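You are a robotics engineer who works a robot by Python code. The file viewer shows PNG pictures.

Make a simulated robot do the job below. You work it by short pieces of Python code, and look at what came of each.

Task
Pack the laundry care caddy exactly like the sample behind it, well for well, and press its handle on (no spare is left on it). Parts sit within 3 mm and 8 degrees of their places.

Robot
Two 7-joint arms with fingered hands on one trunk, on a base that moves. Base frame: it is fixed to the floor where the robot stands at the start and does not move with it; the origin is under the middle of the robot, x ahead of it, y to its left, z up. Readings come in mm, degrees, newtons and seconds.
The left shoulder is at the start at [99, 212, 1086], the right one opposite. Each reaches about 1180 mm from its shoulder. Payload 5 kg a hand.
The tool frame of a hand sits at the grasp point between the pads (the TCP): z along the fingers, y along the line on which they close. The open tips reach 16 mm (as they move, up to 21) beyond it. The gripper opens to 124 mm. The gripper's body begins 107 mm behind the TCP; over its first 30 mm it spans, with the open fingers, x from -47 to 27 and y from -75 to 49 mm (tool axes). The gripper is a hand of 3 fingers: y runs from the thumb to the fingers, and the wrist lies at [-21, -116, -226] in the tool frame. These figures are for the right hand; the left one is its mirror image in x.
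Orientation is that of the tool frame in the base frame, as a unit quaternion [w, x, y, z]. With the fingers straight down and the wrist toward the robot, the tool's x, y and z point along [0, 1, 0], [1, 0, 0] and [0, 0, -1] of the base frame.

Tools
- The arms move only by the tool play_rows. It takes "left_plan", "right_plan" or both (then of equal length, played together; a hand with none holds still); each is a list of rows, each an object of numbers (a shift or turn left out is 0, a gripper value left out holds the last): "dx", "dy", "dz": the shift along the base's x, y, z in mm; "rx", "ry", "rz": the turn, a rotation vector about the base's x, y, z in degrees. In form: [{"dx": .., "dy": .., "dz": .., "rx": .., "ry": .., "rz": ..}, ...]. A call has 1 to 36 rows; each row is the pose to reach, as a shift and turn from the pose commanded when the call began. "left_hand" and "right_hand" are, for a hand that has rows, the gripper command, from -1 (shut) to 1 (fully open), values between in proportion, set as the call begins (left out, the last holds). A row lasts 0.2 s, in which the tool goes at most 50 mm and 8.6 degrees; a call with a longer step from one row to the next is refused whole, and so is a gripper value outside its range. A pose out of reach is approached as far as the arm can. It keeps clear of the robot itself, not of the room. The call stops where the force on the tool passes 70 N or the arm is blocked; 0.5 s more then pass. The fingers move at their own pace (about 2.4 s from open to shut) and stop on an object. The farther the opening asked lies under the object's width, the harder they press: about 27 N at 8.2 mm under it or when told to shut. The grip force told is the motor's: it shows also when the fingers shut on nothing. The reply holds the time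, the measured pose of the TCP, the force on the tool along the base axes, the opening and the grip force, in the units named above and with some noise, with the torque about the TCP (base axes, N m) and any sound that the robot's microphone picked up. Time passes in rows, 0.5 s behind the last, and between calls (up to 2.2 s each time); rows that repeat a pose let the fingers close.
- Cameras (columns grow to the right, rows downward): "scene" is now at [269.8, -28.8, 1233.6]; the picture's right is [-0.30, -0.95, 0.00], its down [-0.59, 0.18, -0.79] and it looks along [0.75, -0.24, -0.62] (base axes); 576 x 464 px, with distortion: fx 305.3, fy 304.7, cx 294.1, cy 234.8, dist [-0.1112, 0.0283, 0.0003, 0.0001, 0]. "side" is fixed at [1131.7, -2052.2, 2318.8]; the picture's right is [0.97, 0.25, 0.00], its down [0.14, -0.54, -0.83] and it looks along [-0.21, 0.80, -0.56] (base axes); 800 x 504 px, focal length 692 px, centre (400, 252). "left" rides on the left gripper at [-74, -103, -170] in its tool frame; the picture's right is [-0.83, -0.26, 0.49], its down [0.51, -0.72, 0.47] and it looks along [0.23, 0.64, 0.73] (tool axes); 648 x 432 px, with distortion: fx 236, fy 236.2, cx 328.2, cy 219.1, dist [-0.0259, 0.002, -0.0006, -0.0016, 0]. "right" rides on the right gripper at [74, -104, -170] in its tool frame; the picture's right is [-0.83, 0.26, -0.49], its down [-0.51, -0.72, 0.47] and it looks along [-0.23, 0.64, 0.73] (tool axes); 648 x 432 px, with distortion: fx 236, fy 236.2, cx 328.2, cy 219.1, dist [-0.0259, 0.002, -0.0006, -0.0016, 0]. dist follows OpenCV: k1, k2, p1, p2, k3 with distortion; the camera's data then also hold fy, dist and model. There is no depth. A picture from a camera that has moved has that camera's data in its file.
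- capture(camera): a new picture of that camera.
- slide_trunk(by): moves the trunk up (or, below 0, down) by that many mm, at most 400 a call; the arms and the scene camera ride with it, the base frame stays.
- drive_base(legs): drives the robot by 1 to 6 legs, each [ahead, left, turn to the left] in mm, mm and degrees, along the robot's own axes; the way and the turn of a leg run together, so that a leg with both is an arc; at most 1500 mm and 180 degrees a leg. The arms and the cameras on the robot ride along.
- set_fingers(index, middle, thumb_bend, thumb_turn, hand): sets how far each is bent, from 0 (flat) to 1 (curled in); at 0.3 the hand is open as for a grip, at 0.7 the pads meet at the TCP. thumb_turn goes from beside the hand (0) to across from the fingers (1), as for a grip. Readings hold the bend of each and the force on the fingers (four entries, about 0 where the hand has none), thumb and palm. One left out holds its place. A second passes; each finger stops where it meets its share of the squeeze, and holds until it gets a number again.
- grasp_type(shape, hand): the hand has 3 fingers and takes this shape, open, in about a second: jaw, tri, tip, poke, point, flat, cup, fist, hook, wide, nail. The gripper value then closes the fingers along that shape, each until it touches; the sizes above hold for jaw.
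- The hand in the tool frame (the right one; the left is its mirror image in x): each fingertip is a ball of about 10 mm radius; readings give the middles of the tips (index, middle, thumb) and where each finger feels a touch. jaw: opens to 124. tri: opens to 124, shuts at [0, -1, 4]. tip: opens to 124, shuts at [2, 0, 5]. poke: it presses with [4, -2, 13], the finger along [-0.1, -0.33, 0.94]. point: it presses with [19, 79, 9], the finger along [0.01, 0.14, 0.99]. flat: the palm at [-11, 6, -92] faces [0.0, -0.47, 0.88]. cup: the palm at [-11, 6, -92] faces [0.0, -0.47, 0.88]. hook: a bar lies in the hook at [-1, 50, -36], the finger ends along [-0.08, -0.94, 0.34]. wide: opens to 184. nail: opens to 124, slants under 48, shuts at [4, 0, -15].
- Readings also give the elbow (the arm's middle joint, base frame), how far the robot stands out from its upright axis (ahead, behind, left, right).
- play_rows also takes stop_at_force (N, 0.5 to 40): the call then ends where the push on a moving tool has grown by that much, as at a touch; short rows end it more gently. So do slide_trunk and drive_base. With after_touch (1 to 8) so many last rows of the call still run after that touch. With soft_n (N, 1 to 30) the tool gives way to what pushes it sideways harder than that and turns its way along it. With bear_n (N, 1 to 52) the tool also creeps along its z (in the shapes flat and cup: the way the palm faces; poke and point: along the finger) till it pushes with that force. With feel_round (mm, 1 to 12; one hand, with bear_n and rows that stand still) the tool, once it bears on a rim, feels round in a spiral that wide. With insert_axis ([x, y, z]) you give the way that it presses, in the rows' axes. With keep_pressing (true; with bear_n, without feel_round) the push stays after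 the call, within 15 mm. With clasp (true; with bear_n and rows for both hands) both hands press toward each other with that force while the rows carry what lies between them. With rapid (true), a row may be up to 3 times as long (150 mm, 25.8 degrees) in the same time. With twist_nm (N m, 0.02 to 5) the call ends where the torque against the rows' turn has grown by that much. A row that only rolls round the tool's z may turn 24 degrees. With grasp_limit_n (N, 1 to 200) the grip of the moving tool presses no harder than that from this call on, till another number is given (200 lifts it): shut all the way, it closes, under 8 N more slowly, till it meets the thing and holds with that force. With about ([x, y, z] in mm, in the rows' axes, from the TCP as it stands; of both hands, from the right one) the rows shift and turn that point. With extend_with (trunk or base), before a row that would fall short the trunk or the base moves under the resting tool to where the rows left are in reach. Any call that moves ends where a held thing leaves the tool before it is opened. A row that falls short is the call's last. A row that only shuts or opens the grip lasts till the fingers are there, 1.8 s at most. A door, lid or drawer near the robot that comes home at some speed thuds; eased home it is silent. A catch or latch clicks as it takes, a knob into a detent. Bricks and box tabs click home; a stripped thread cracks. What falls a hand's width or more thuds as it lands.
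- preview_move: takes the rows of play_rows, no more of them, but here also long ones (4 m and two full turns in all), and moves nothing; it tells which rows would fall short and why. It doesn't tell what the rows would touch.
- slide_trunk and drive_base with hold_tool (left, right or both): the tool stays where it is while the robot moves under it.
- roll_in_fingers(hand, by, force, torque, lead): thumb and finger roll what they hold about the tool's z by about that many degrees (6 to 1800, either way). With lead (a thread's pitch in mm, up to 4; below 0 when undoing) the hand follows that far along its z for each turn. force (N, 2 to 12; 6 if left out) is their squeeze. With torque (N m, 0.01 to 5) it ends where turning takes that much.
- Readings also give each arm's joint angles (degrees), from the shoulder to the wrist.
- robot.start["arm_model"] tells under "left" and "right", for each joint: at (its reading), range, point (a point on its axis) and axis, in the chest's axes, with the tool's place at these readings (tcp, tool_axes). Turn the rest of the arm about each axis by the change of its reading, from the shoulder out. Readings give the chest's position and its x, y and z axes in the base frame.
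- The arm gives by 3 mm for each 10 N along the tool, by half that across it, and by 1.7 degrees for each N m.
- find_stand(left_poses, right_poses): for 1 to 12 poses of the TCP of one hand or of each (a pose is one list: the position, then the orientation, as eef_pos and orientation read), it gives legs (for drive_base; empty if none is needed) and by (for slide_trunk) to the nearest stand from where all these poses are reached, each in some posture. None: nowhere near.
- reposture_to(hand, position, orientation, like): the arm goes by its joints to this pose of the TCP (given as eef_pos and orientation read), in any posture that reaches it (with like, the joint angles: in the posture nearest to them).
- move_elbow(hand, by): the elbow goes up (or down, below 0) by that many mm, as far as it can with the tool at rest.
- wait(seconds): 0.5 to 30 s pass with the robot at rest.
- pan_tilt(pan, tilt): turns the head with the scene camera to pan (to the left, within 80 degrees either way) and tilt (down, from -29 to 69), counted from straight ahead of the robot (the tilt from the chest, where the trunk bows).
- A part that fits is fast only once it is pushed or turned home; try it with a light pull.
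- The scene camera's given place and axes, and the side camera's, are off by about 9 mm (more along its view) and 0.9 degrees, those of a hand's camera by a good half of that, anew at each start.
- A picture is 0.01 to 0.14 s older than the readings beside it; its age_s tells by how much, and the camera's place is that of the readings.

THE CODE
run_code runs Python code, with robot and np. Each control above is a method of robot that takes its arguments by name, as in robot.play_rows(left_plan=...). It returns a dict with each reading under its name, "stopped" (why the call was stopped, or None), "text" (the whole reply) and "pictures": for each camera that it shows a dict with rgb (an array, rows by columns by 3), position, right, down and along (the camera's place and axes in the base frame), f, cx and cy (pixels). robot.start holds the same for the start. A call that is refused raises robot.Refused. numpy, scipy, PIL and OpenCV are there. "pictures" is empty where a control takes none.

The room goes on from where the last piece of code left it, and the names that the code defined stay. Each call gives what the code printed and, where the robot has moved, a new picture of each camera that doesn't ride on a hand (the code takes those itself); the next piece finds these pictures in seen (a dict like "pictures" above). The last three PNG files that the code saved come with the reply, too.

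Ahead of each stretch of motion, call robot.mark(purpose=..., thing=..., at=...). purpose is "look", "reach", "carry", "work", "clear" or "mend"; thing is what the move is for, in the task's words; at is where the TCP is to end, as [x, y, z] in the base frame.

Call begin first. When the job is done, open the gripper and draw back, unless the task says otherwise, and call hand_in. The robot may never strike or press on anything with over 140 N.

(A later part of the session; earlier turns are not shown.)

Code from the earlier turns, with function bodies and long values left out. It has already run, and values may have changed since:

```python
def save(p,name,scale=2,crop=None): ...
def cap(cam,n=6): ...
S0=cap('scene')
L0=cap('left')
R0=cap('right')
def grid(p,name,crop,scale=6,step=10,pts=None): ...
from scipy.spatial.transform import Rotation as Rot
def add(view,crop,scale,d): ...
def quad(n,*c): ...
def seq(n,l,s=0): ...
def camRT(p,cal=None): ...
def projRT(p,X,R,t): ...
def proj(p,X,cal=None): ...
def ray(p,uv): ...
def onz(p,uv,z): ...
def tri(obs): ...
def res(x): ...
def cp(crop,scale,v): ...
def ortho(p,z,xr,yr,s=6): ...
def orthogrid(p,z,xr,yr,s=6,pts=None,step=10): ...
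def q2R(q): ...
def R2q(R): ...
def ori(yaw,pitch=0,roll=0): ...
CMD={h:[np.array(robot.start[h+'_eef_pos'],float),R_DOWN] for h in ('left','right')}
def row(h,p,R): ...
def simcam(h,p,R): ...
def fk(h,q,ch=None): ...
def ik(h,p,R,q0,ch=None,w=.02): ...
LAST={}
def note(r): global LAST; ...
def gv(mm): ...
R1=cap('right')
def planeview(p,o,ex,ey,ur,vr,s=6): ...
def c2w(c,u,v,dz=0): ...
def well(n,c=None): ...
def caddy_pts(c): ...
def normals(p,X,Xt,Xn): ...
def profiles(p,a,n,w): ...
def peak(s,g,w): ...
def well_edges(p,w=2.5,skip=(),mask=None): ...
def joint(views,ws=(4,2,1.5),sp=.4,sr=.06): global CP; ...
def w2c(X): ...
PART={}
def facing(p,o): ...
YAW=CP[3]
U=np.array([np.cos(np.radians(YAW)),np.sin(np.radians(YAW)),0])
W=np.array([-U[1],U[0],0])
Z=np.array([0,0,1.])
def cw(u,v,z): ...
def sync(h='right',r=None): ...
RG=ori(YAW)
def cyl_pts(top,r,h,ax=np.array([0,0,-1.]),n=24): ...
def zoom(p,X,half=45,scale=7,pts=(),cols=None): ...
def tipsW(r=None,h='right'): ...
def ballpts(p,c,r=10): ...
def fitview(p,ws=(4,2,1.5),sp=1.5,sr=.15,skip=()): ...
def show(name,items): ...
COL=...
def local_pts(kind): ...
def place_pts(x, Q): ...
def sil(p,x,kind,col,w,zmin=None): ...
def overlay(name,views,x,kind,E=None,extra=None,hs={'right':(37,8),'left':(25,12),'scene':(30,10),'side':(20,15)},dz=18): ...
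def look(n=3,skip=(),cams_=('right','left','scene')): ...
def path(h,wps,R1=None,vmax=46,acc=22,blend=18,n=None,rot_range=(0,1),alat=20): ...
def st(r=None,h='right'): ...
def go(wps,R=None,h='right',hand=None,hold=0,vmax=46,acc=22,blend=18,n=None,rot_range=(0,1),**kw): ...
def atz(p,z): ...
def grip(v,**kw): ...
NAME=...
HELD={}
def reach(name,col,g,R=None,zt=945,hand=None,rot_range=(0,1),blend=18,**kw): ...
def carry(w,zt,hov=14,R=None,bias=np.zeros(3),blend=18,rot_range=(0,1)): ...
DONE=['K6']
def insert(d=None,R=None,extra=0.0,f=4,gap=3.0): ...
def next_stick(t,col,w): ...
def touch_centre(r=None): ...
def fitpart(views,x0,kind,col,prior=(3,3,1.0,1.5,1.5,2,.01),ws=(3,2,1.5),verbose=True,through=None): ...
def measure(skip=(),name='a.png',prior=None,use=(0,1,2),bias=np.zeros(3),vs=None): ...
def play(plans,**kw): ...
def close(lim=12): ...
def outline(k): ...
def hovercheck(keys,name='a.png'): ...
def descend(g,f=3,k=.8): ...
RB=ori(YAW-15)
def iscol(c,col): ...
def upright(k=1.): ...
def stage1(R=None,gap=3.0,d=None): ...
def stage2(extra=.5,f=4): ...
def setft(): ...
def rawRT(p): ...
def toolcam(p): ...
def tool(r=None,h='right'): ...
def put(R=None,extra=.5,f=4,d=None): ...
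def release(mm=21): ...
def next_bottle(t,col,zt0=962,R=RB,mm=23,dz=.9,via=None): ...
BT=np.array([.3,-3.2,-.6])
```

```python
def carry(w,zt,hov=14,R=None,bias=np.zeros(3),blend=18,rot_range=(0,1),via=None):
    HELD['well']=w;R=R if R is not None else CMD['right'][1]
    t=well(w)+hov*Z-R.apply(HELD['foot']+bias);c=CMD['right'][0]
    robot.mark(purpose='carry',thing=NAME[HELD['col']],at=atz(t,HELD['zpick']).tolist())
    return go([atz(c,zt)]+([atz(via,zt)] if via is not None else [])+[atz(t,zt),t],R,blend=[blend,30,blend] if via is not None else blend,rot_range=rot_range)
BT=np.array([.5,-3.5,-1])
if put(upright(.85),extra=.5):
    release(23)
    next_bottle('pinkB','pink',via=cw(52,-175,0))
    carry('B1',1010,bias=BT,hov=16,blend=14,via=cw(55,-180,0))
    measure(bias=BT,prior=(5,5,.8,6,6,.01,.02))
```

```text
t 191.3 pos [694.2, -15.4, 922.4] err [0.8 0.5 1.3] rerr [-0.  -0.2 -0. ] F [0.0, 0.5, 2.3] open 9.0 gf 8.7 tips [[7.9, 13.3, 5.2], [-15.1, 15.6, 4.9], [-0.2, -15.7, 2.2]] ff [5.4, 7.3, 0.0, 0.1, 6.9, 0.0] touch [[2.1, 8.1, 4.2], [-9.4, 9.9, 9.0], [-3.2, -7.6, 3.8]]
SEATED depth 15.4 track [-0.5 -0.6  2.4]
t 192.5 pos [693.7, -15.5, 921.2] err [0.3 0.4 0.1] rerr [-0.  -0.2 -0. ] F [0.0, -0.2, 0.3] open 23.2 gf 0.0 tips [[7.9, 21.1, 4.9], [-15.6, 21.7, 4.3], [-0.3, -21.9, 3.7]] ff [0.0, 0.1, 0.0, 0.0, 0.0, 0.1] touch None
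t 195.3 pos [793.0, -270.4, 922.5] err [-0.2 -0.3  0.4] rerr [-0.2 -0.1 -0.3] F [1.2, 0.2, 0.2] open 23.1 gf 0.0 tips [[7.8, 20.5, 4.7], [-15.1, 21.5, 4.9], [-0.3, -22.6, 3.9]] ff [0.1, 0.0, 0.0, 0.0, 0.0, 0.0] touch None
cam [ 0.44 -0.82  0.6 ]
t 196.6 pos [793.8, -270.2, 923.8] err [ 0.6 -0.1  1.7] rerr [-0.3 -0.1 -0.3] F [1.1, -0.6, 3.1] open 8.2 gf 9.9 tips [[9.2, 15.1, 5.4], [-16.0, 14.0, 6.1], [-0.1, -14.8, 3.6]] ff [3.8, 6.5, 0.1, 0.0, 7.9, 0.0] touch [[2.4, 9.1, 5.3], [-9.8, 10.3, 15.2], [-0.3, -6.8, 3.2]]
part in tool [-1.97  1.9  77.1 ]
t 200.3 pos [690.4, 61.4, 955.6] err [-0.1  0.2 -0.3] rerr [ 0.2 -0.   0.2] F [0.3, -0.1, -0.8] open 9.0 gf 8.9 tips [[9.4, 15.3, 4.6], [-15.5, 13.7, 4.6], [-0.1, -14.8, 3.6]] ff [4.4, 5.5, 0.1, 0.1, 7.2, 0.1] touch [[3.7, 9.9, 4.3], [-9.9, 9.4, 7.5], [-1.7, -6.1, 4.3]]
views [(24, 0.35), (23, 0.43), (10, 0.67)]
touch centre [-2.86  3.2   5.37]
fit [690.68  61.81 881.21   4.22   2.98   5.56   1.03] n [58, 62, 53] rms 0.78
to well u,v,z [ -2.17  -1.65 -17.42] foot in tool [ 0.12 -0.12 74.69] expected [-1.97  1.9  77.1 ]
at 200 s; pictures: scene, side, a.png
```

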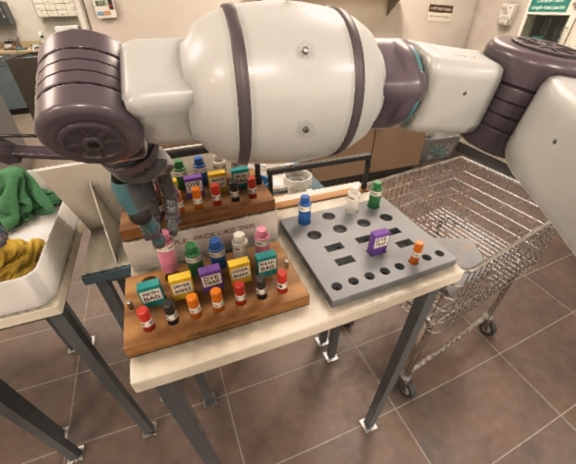

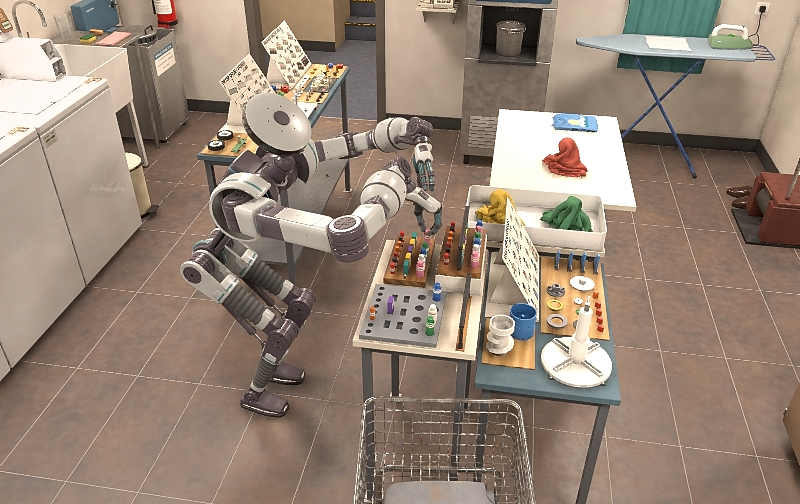

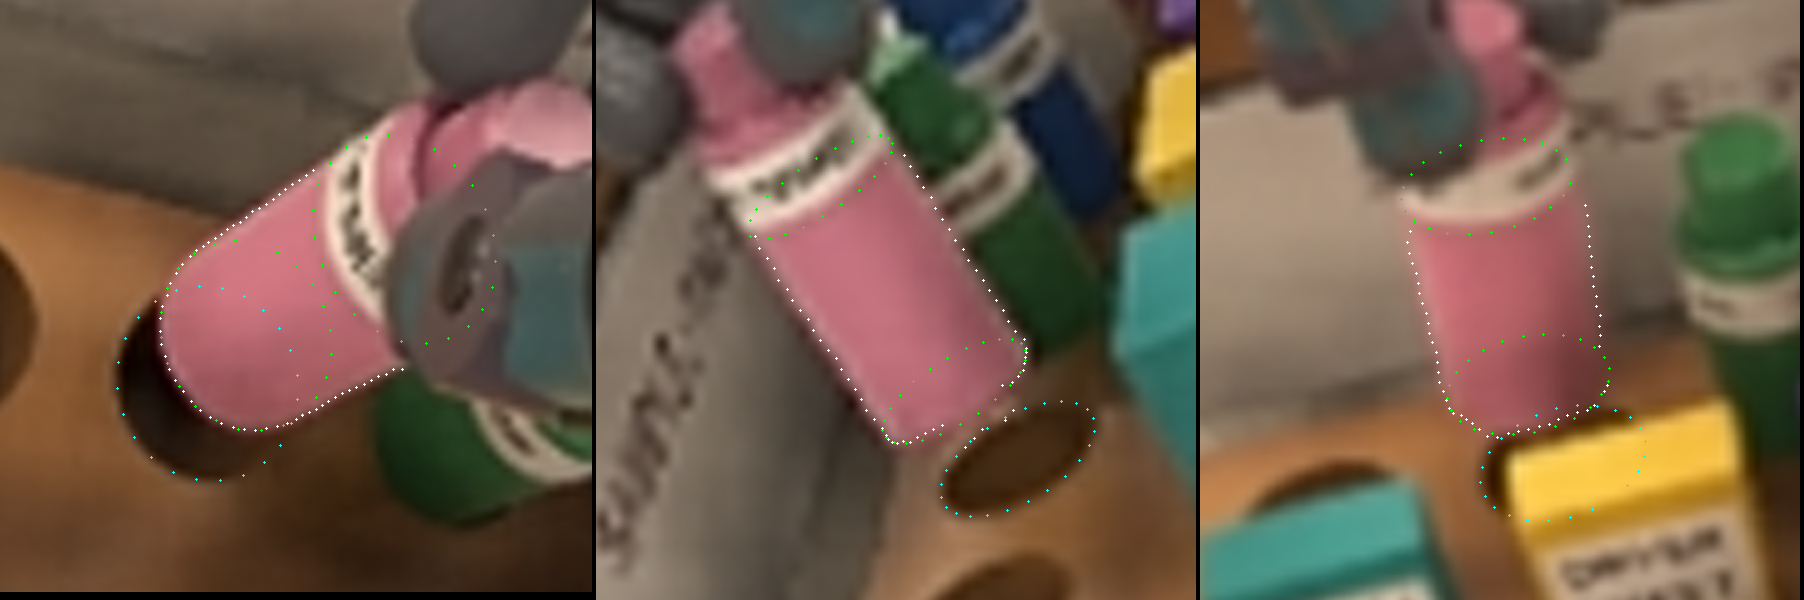

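```python
_look=look
def look(n=3,skip=(),cams_=('right','left','scene')):
    skip=[s for s in skip if s in DONE]
    vs=[cap(c,n) for c in cams_];out=[]
    for q in vs:
        k,rms,e=fitview(q,ws=(2,1.5),sp=.7,sr=.06,skip=skip);out.append((k,float(rms)))
    print('views',out);return vs
if put(upright(.85),extra=.3):
    release(23)
    next_bottle('blueB','blue',via=cw(52,-178,0))
    carry('B0',1010,bias=BT,hov=16,blend=14,via=cw(55,-178,0))
    measure(bias=BT,prior=(5,5,.8,6,6,.01,.02))
```

```text
t 202.6 pos [685.5, 64.8, 921.2] err [0.3 0.8 0. ] rerr [-0.1 -0.2 -0.1] F [0.1, 0.1, 2.3] open 8.9 gf 11.4 tips [[9.4, 15.3, 4.6], [-15.5, 13.7, 4.6], [-0.1, -14.8, 3.6]] ff [5.4, 7.4, 0.0, 0.0, 8.1, 0.0] touch [[4.2, 9.2, 3.8], [-10.3, 8.7, 10.4], [-1.3, -7.0, 3.6]]
SEATED depth 15.5 track [-0.2  0.   1.6]
t 204.0 pos [685.1, 63.7, 920.2] err [-0.1 -0.3 -1. ] rerr [-0.1 -0.  -0.3] F [-0.2, -0.3, 0.4] open 23.7 gf 0.1 tips [[9.0, 21.2, 5.6], [-16.5, 20.8, 4.8], [-0.2, -21.4, 4.3]] ff [0.0, 0.0, 0.0, 0.0, 0.0, 0.1] touch None
t 207.0 pos [789.4, -210.4, 922.9] err [1.5 0.3 0.8] rerr [ 0.2 -0.1  0. ] F [0.9, 0.2, 0.1] open 23.2 gf 0.1 tips [[9.0, 21.2, 5.6], [-16.5, 20.8, 4.8], [-0.2, -21.4, 4.3]] ff [0.0, 0.1, 0.0, 0.0, 0.1, 0.1] touch None
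cam [-0.2   0.46  1.23]
t 208.3 pos [787.8, -210.6, 923.8] err [-0.1  0.1  1.7] rerr [ 0.1 -0.2  0. ] F [-0.7, -0.5, 0.5] open 10.8 gf 8.3 tips [[8.3, 15.8, 4.5], [-16.5, 14.4, 4.5], [0.6, -14.5, 3.6]] ff [6.2, 5.8, 0.1, 0.0, 9.8, 0.1] touch [[2.5, 10.8, 5.0], [-10.1, 10.8, 10.3], [-0.6, -5.6, 3.7]]
part in tool [-3.29  2.54 77.72]
t 212.0 pos [687.8, 104.3, 955.8] err [ 1.4  1.  -0.7] rerr [ 0.1 -0.1 -0.1] F [0.3, 0.9, -0.7] open 12.4 gf 11.5 tips [[9.1, 15.1, 4.6], [-16.5, 14.4, 4.5], [0.6, -14.5, 3.6]] ff [4.8, 5.3, 0.0, 0.1, 7.6, 0.0] touch [[3.0, 9.7, 2.8], [-9.4, 10.3, 7.6], [-1.1, -5.5, 4.3]]
views [(10, 0.52), (13, 0.32), (4, 0.43)]
touch centre [-3.52  3.31  4.9 ]
fit [686.76 104.09 881.84   3.1    4.02   5.09   1.  ] n [57, 63, 59] rms 0.93
to well u,v,z [ -2.05  -3.18 -18.05] foot in tool [-1.17 -0.46 75.35] expected [-3.29  2.54 77.72]
at 212 s; pictures: scene, side, a.png
```

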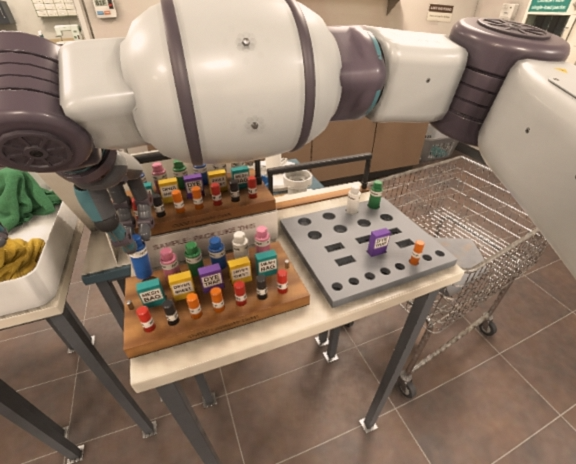

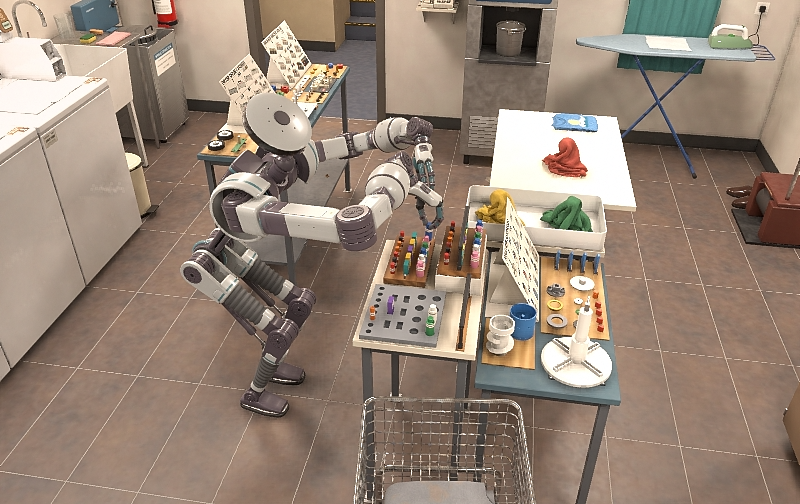

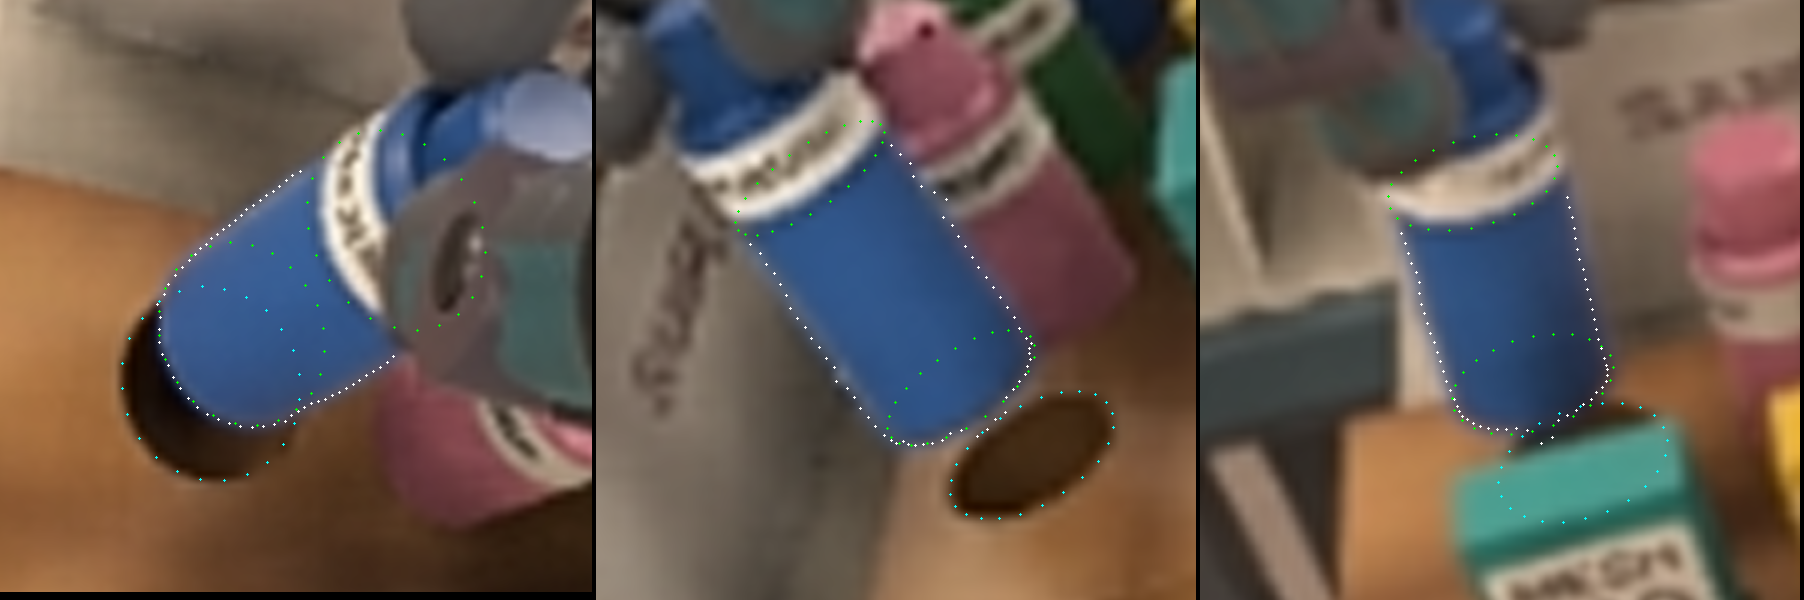

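```python
if put(upright(.85),extra=.3):
    release(23)
hc=cw(228.2,-310,900)
show('a.png',[planeview(R0,hc,-W,-Z,(-160,160),(-60,75),5)])
show('b.png',[planeview(L0,hc,-W,-Z,(-160,160),(-60,75),5)])
sc=(tri([(S0,cp((100,130),8,(1262,390))),(L0,cp((290,130),6,(888,432)))]));print(w2c(sc))
sc=cw(w2c(sc)[0],0,935)
show('c.png',[planeview(R1,sc,-W,-Z,(90,160),(-110,15),7),planeview(L0,sc,-W,-Z,(90,160),(-110,15),7),planeview(S0,sc,-W,-Z,(90,160),(-110,15),7)])
```

```text
t 214.4 pos [680.8, 104.2, 921.0] err [ 0.6  0.8 -0.1] rerr [ 0.2  0.1 -0. ] F [-0.4, -1.1, 1.2] open 12.3 gf 11.6 tips [[9.1, 15.1, 4.6], [-16.2, 14.7, 4.2], [0.6, -14.5, 3.6]] ff [4.6, 5.6, 0.0, 0.0, 8.0, 0.0] touch [[4.0, 10.1, 3.8], [-9.9, 11.0, 8.4], [-0.8, -5.9, 3.8]]
SEATED depth 16.3 track [-0.6  0.6  1.5]
t 215.9 pos [680.5, 104.2, 920.8] err [ 0.3  0.8 -0.3] rerr [ 0.   0.3 -0.1] F [0.4, 0.2, -0.5] open 24.5 gf 0.1 tips [[9.0, 21.5, 4.2], [-16.0, 19.2, 4.6], [-0.3, -21.3, 3.0]] ff [0.0, 0.0, 0.0, 0.0, 0.1, 0.0] touch None
[ 190.16 -139.43  935.23]
at 216 s; pictures: scene, side, a.png, b.png, c.png
```

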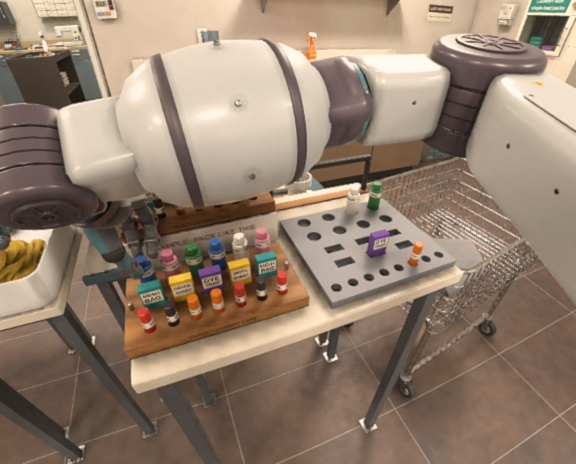

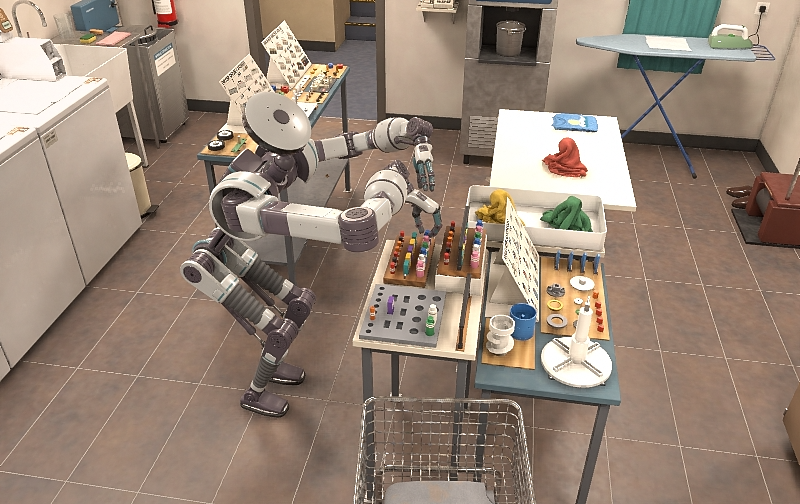

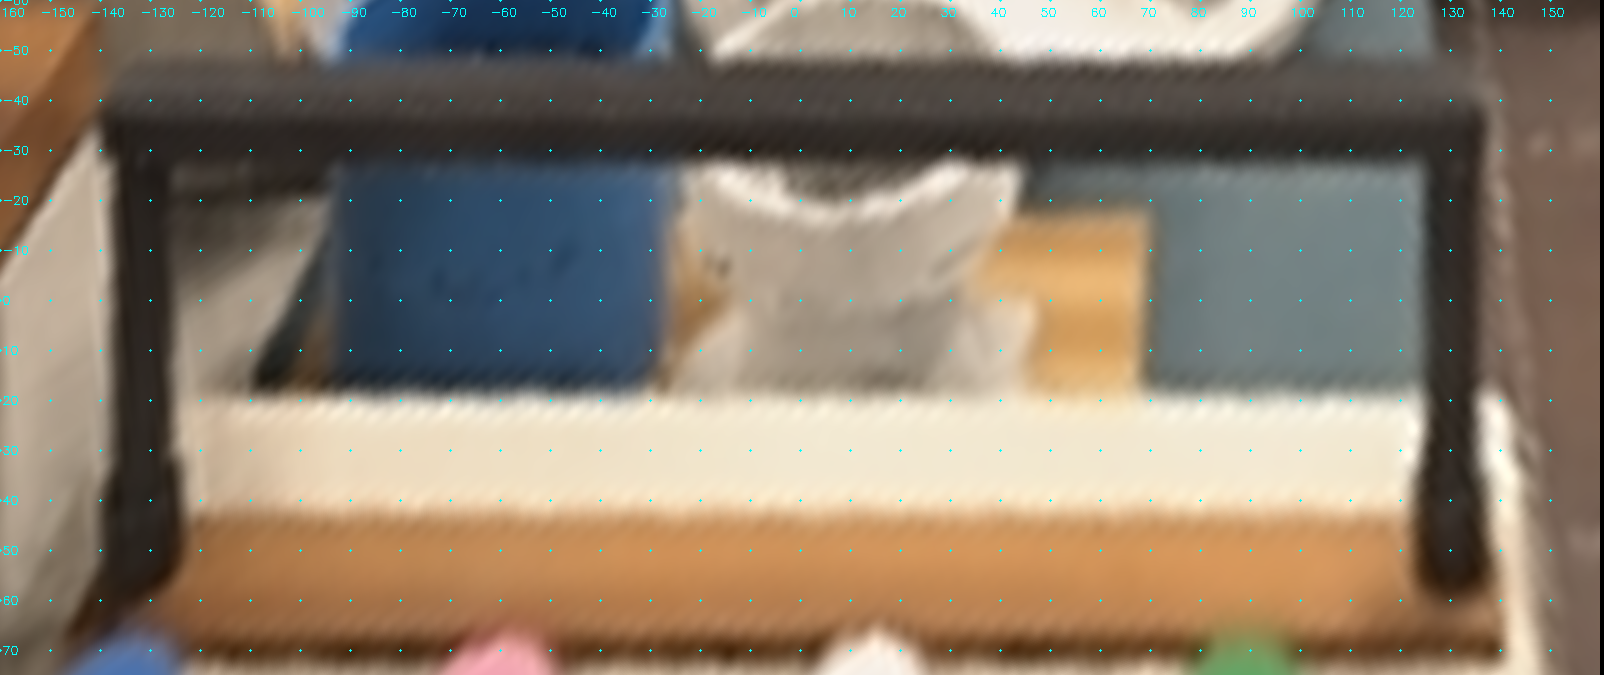

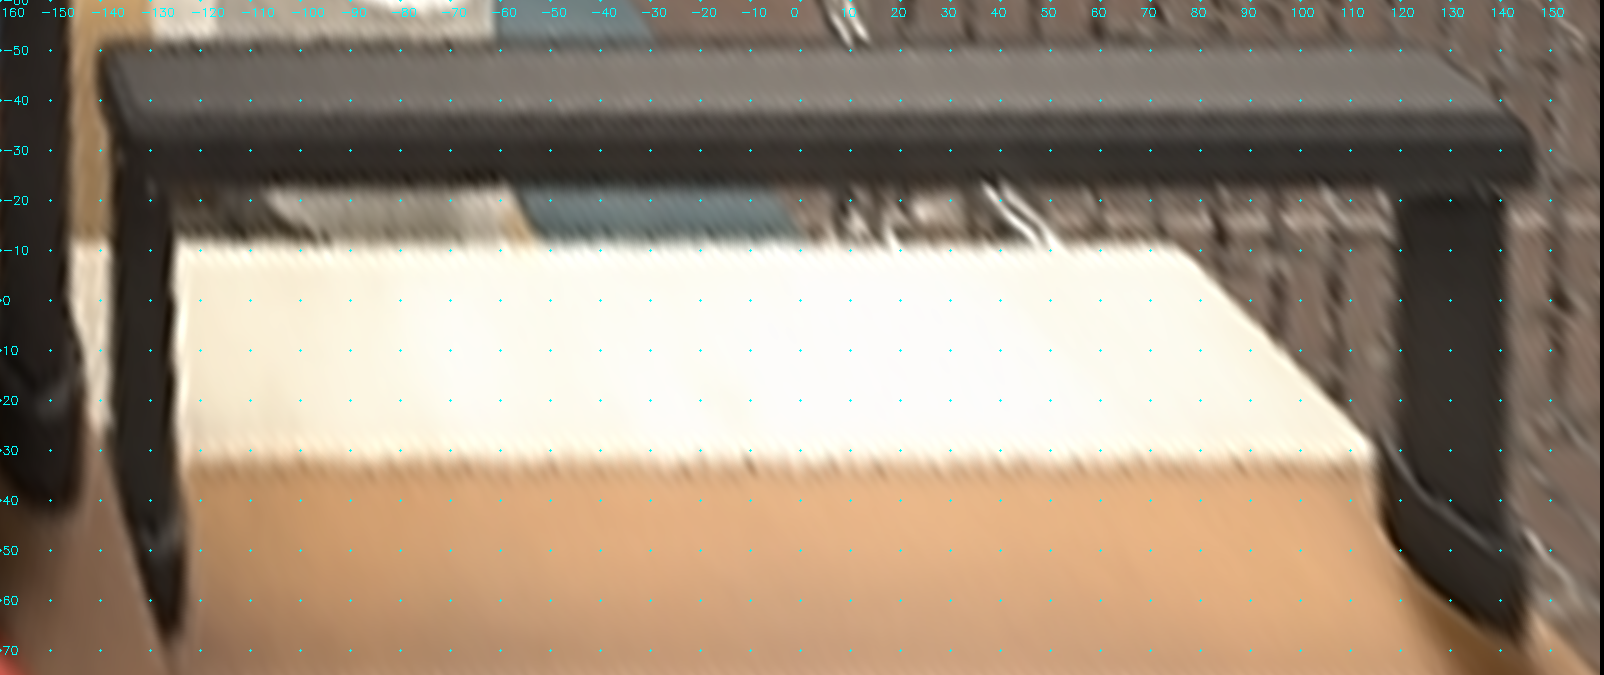

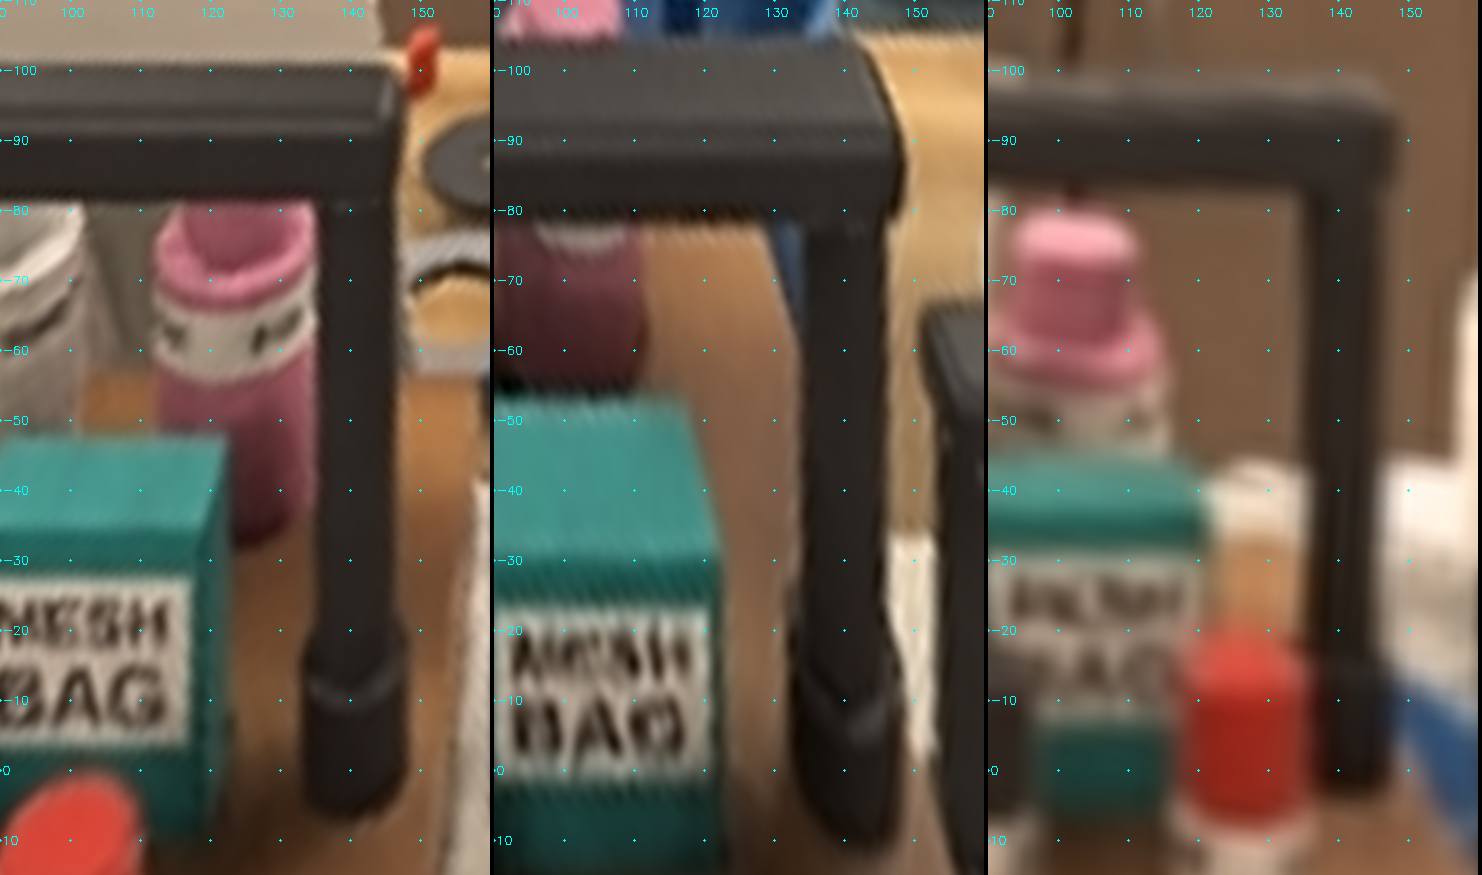

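```python
HC=cw(228.2,-309.5,937.5)
g=HC+1.0*W+4.3*Z
HELD.clear();NAME['handle']='handle';HELD.update(col='handle')
robot.mark(purpose='reach',thing='handle',at=g.tolist());c=CMD['right'][0]
go([atz(c,965),cw(52,-200,975),atz(g,995),g+22*Z],RG,hand=gv(26),blend=[16,45,16],rot_range=(.1,.8))
def hpts(c,R=None,n=28):
    """handle outline: c = middle of the bar, R = handle axes (x across, y along, z up)"""
    R=R if R is not None else Rot.from_euler('z',YAW,degrees=True);Q=[]
    for sx in(-7,7):
        for sz in(-5,5):Q+=[[sx,t,sz] for t in np.linspace(-137,137,n)]
    th=np.linspace(0,2*np.pi,16,endpoint=False)
    for v in(-131,131):
        for z in(-91,-75):Q+=[[7*np.cos(a),v+7*np.sin(a),z] for a in th]
    return c+R.apply(np.array(Q))
vs=[cap(c_,4) for c_ in('right','left','scene')]
print('cam',tool()[0]-CMD['right'][0])
grid(vs[0],'a.png',(170,130,450,400),5,pts=proj(vs[0],hpts(HC)))
grid(vs[2],'b.png',(250,110,400,230),8,pts=proj(vs[2],hpts(HC)))
grid(vs[1],'c.png',(300,90,400,190),10,pts=proj(vs[1],hpts(HC,n=8)))
```

```text
t 219.7 pos [898.8, -293.1, 965.3] err [-0.5 -0.7  1.5] rerr [ 0.2  0.1 -0.4] F [-0.1, 0.2, -0.7] open 26.8 gf 0.0 tips [[8.4, 22.9, 4.6], [-14.7, 22.3, 5.0], [0.1, -22.7, 2.8]] ff [0.0, 0.1, 0.1, 0.1, 0.0, 0.0] touch None
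cam [-0.74 -0.87 -0.61]
at 220 s; pictures: scene, side, a.png, b.png, c.png
```

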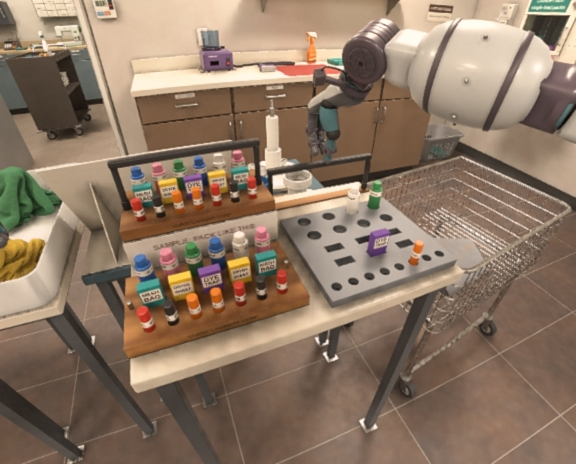

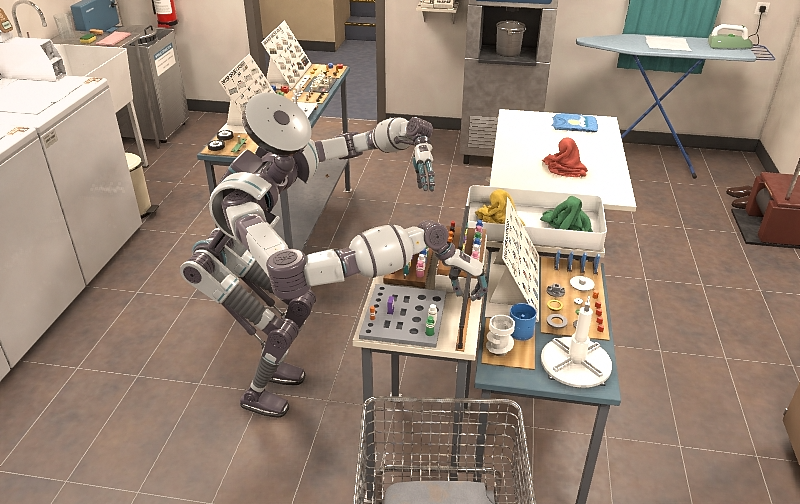

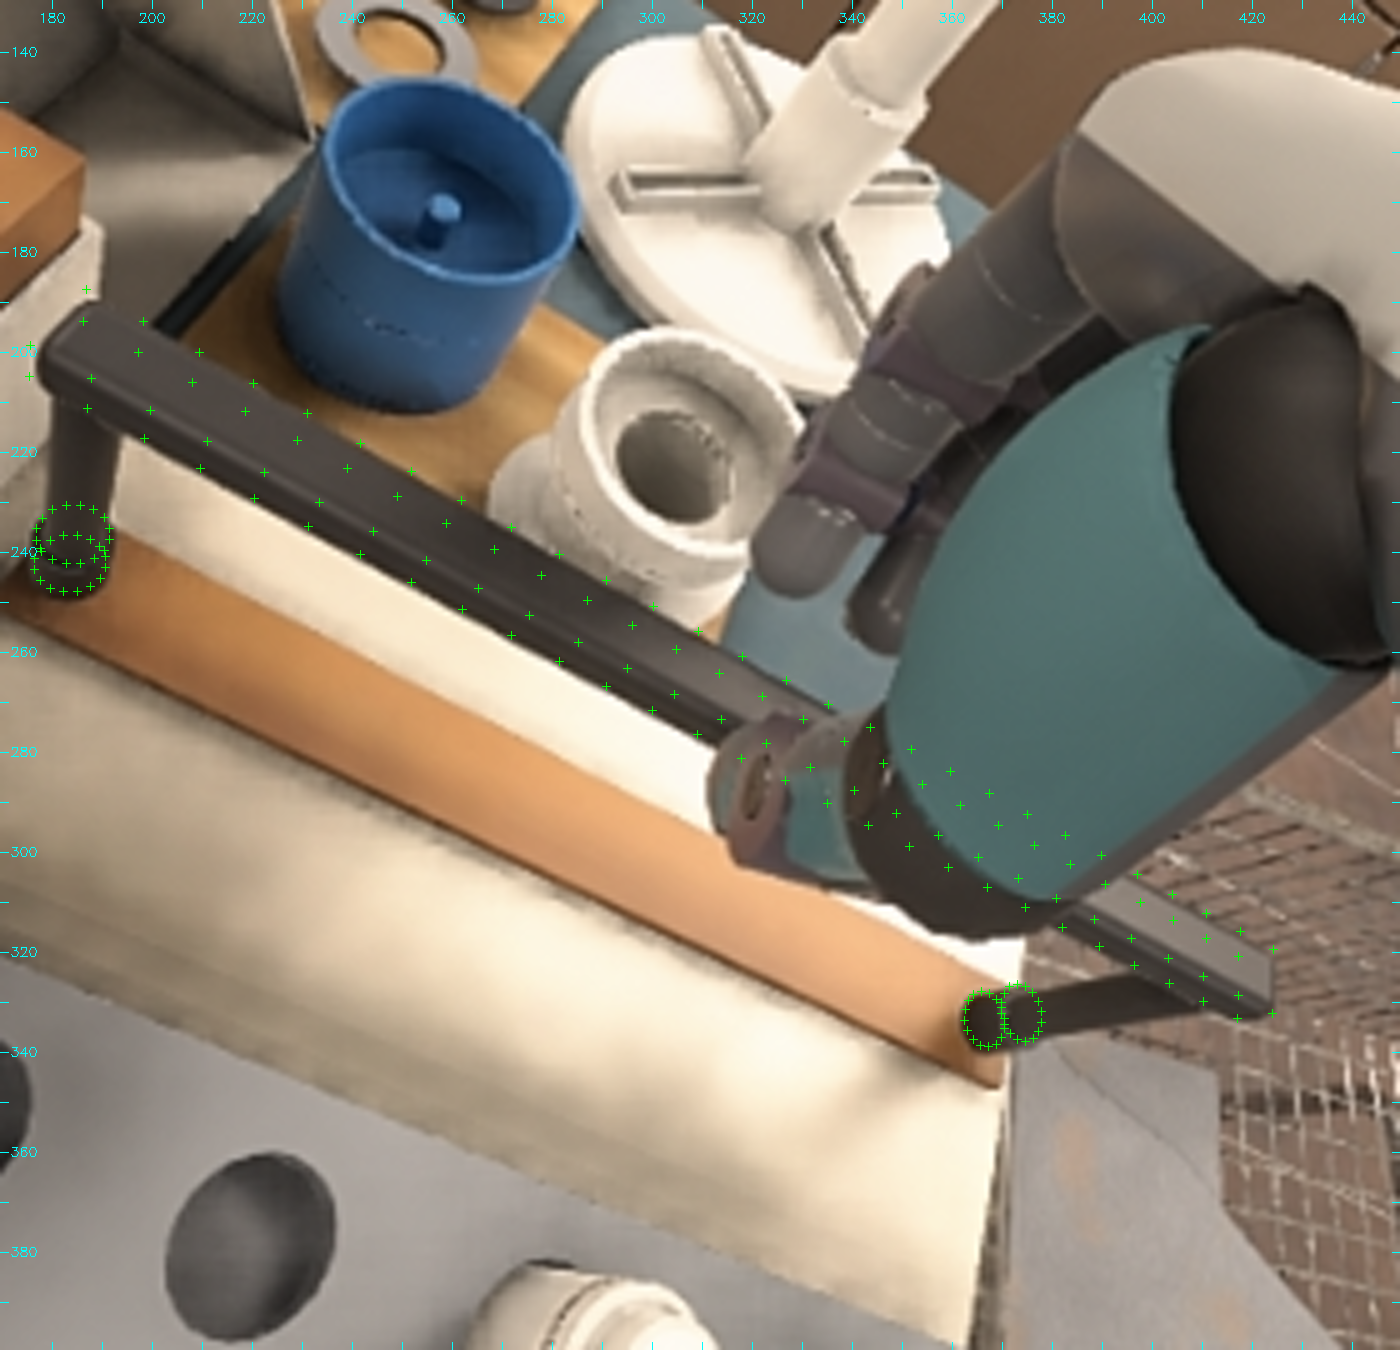

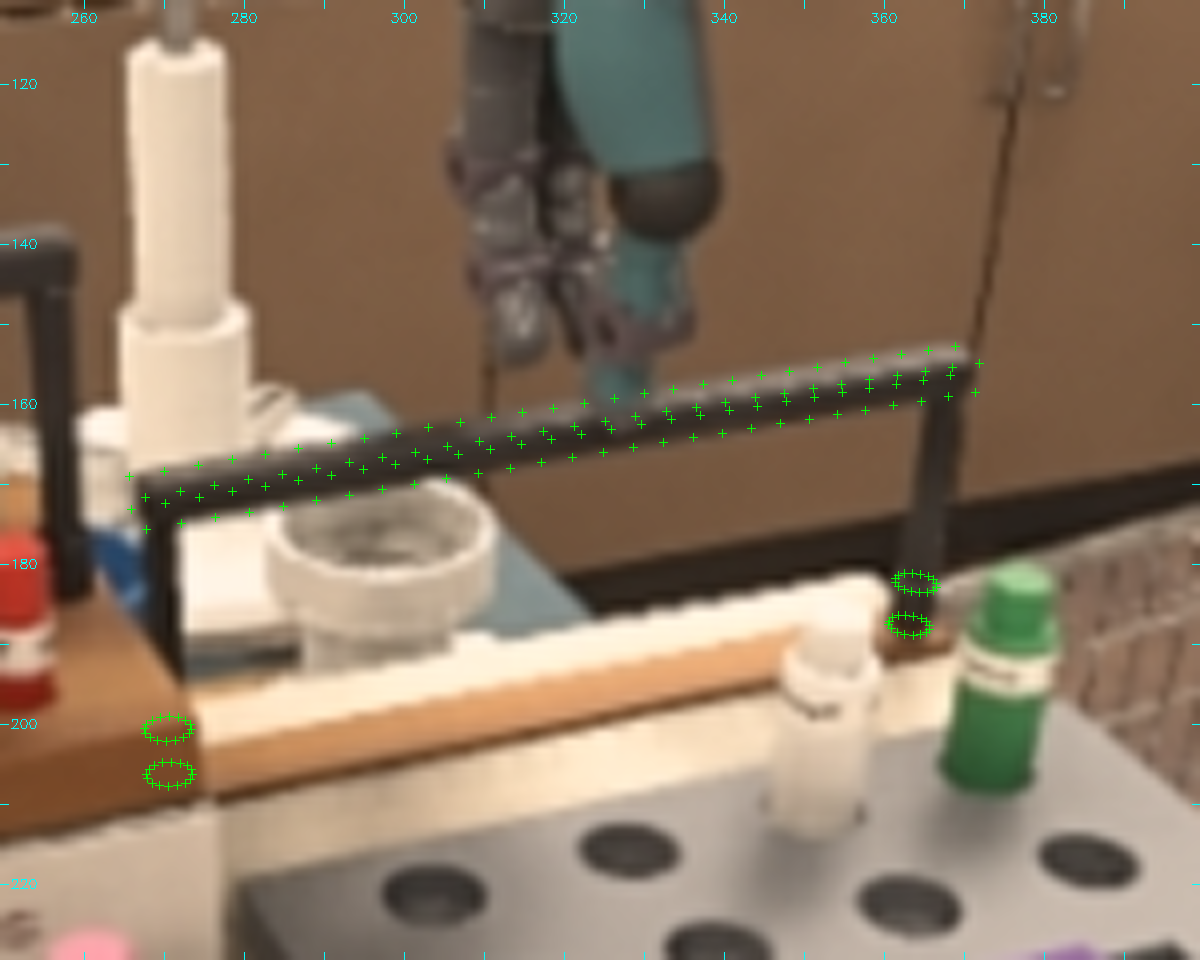

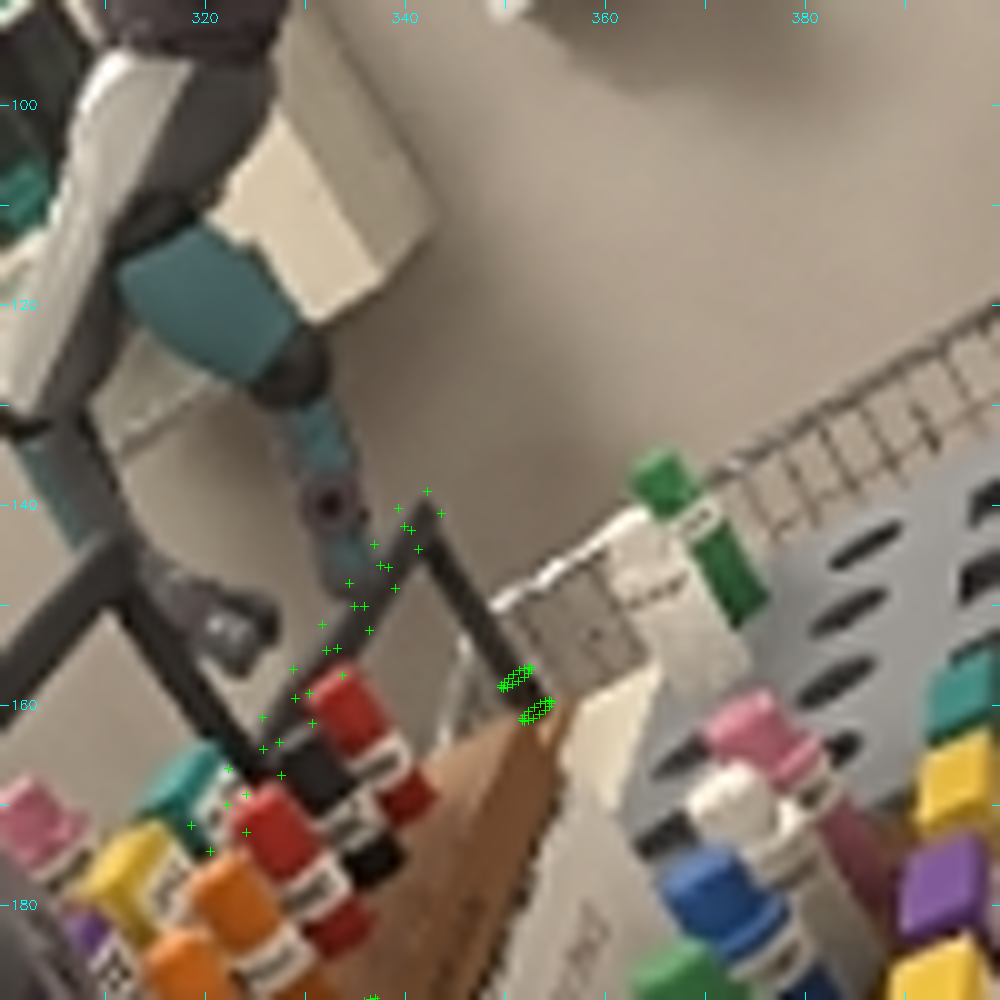

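```python
go([g+.3*U+.6*W-.4*Z],acc=10,vmax=20)
r=grip(-1,grasp_limit_n=24,hold=2)
print(tool()[0]-HC)
HP0=tool();hv0=[cap(c_,4) for c_ in('right','left','scene')]
t=cw(0,1,0)
robot.mark(purpose='carry',thing='handle',at=[t[0],t[1],959])
c=CMD['right'][0].copy()
r=go([c+20*Z],acc=4,vmax=5,stop_at_force=12)
print(r['right_torque'])
vs=[cap(c_,4) for c_ in('right','left','scene')];p,R=tool()
H1=p+R.apply(HP0[1].inv().apply(HC-HP0[0]))
grid(vs[0],'a.png',(160,130,450,400),5,pts=proj(vs[0],hpts(H1)))
grid(vs[2],'b.png',(250,110,400,230),8,pts=proj(vs[2],hpts(H1)))
```

```text
t 220.6 pos [900.5, -291.7, 941.8] err [1.  0.1 0.4] rerr [ 0.2  0.1 -0.4] F [-0.7, 0.6, -0.1] open 26.8 gf 0.1 tips [[8.4, 22.9, 4.6], [-14.7, 22.3, 5.0], [0.1, -22.7, 2.8]] ff [0.1, 0.0, 0.0, 0.0, 0.1, 0.0] touch None
t 222.2 pos [900.5, -291.3, 942.1] err [1.  0.5 0.7] rerr [ 0.2  0.1 -0.4] F [0.7, 0.6, -0.2] open 11.7 gf 23.5 tips [[7.4, 13.0, 4.5], [-15.7, 14.8, 4.0], [-0.5, -17.5, 3.2]] ff [14.7, 6.5, 0.0, 0.1, 21.0, 0.0] touch [[8.7, 7.3, 5.3], [-16.5, 7.0, 4.1], [-0.4, -9.0, 3.0]]
[0.58 1.55 4.84]
t 223.9 pos [900.0, -291.6, 961.1] err [ 0.5  0.2 -0.3] rerr [ 0.2  0.1 -0.4] F [-0.3, 0.8, -1.5] open 11.6 gf 24.4 tips [[7.4, 13.0, 4.5], [-15.7, 14.8, 4.0], [-0.5, -17.5, 3.2]] ff [14.5, 6.7, 0.1, 0.1, 21.1, 0.0] touch [[8.2, 6.8, 4.9], [-15.8, 6.9, 3.9], [-0.7, -8.8, 3.4]]
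[0.01, -0.01, 0.01]
at 224 s; pictures: scene, side, a.png, b.png
```

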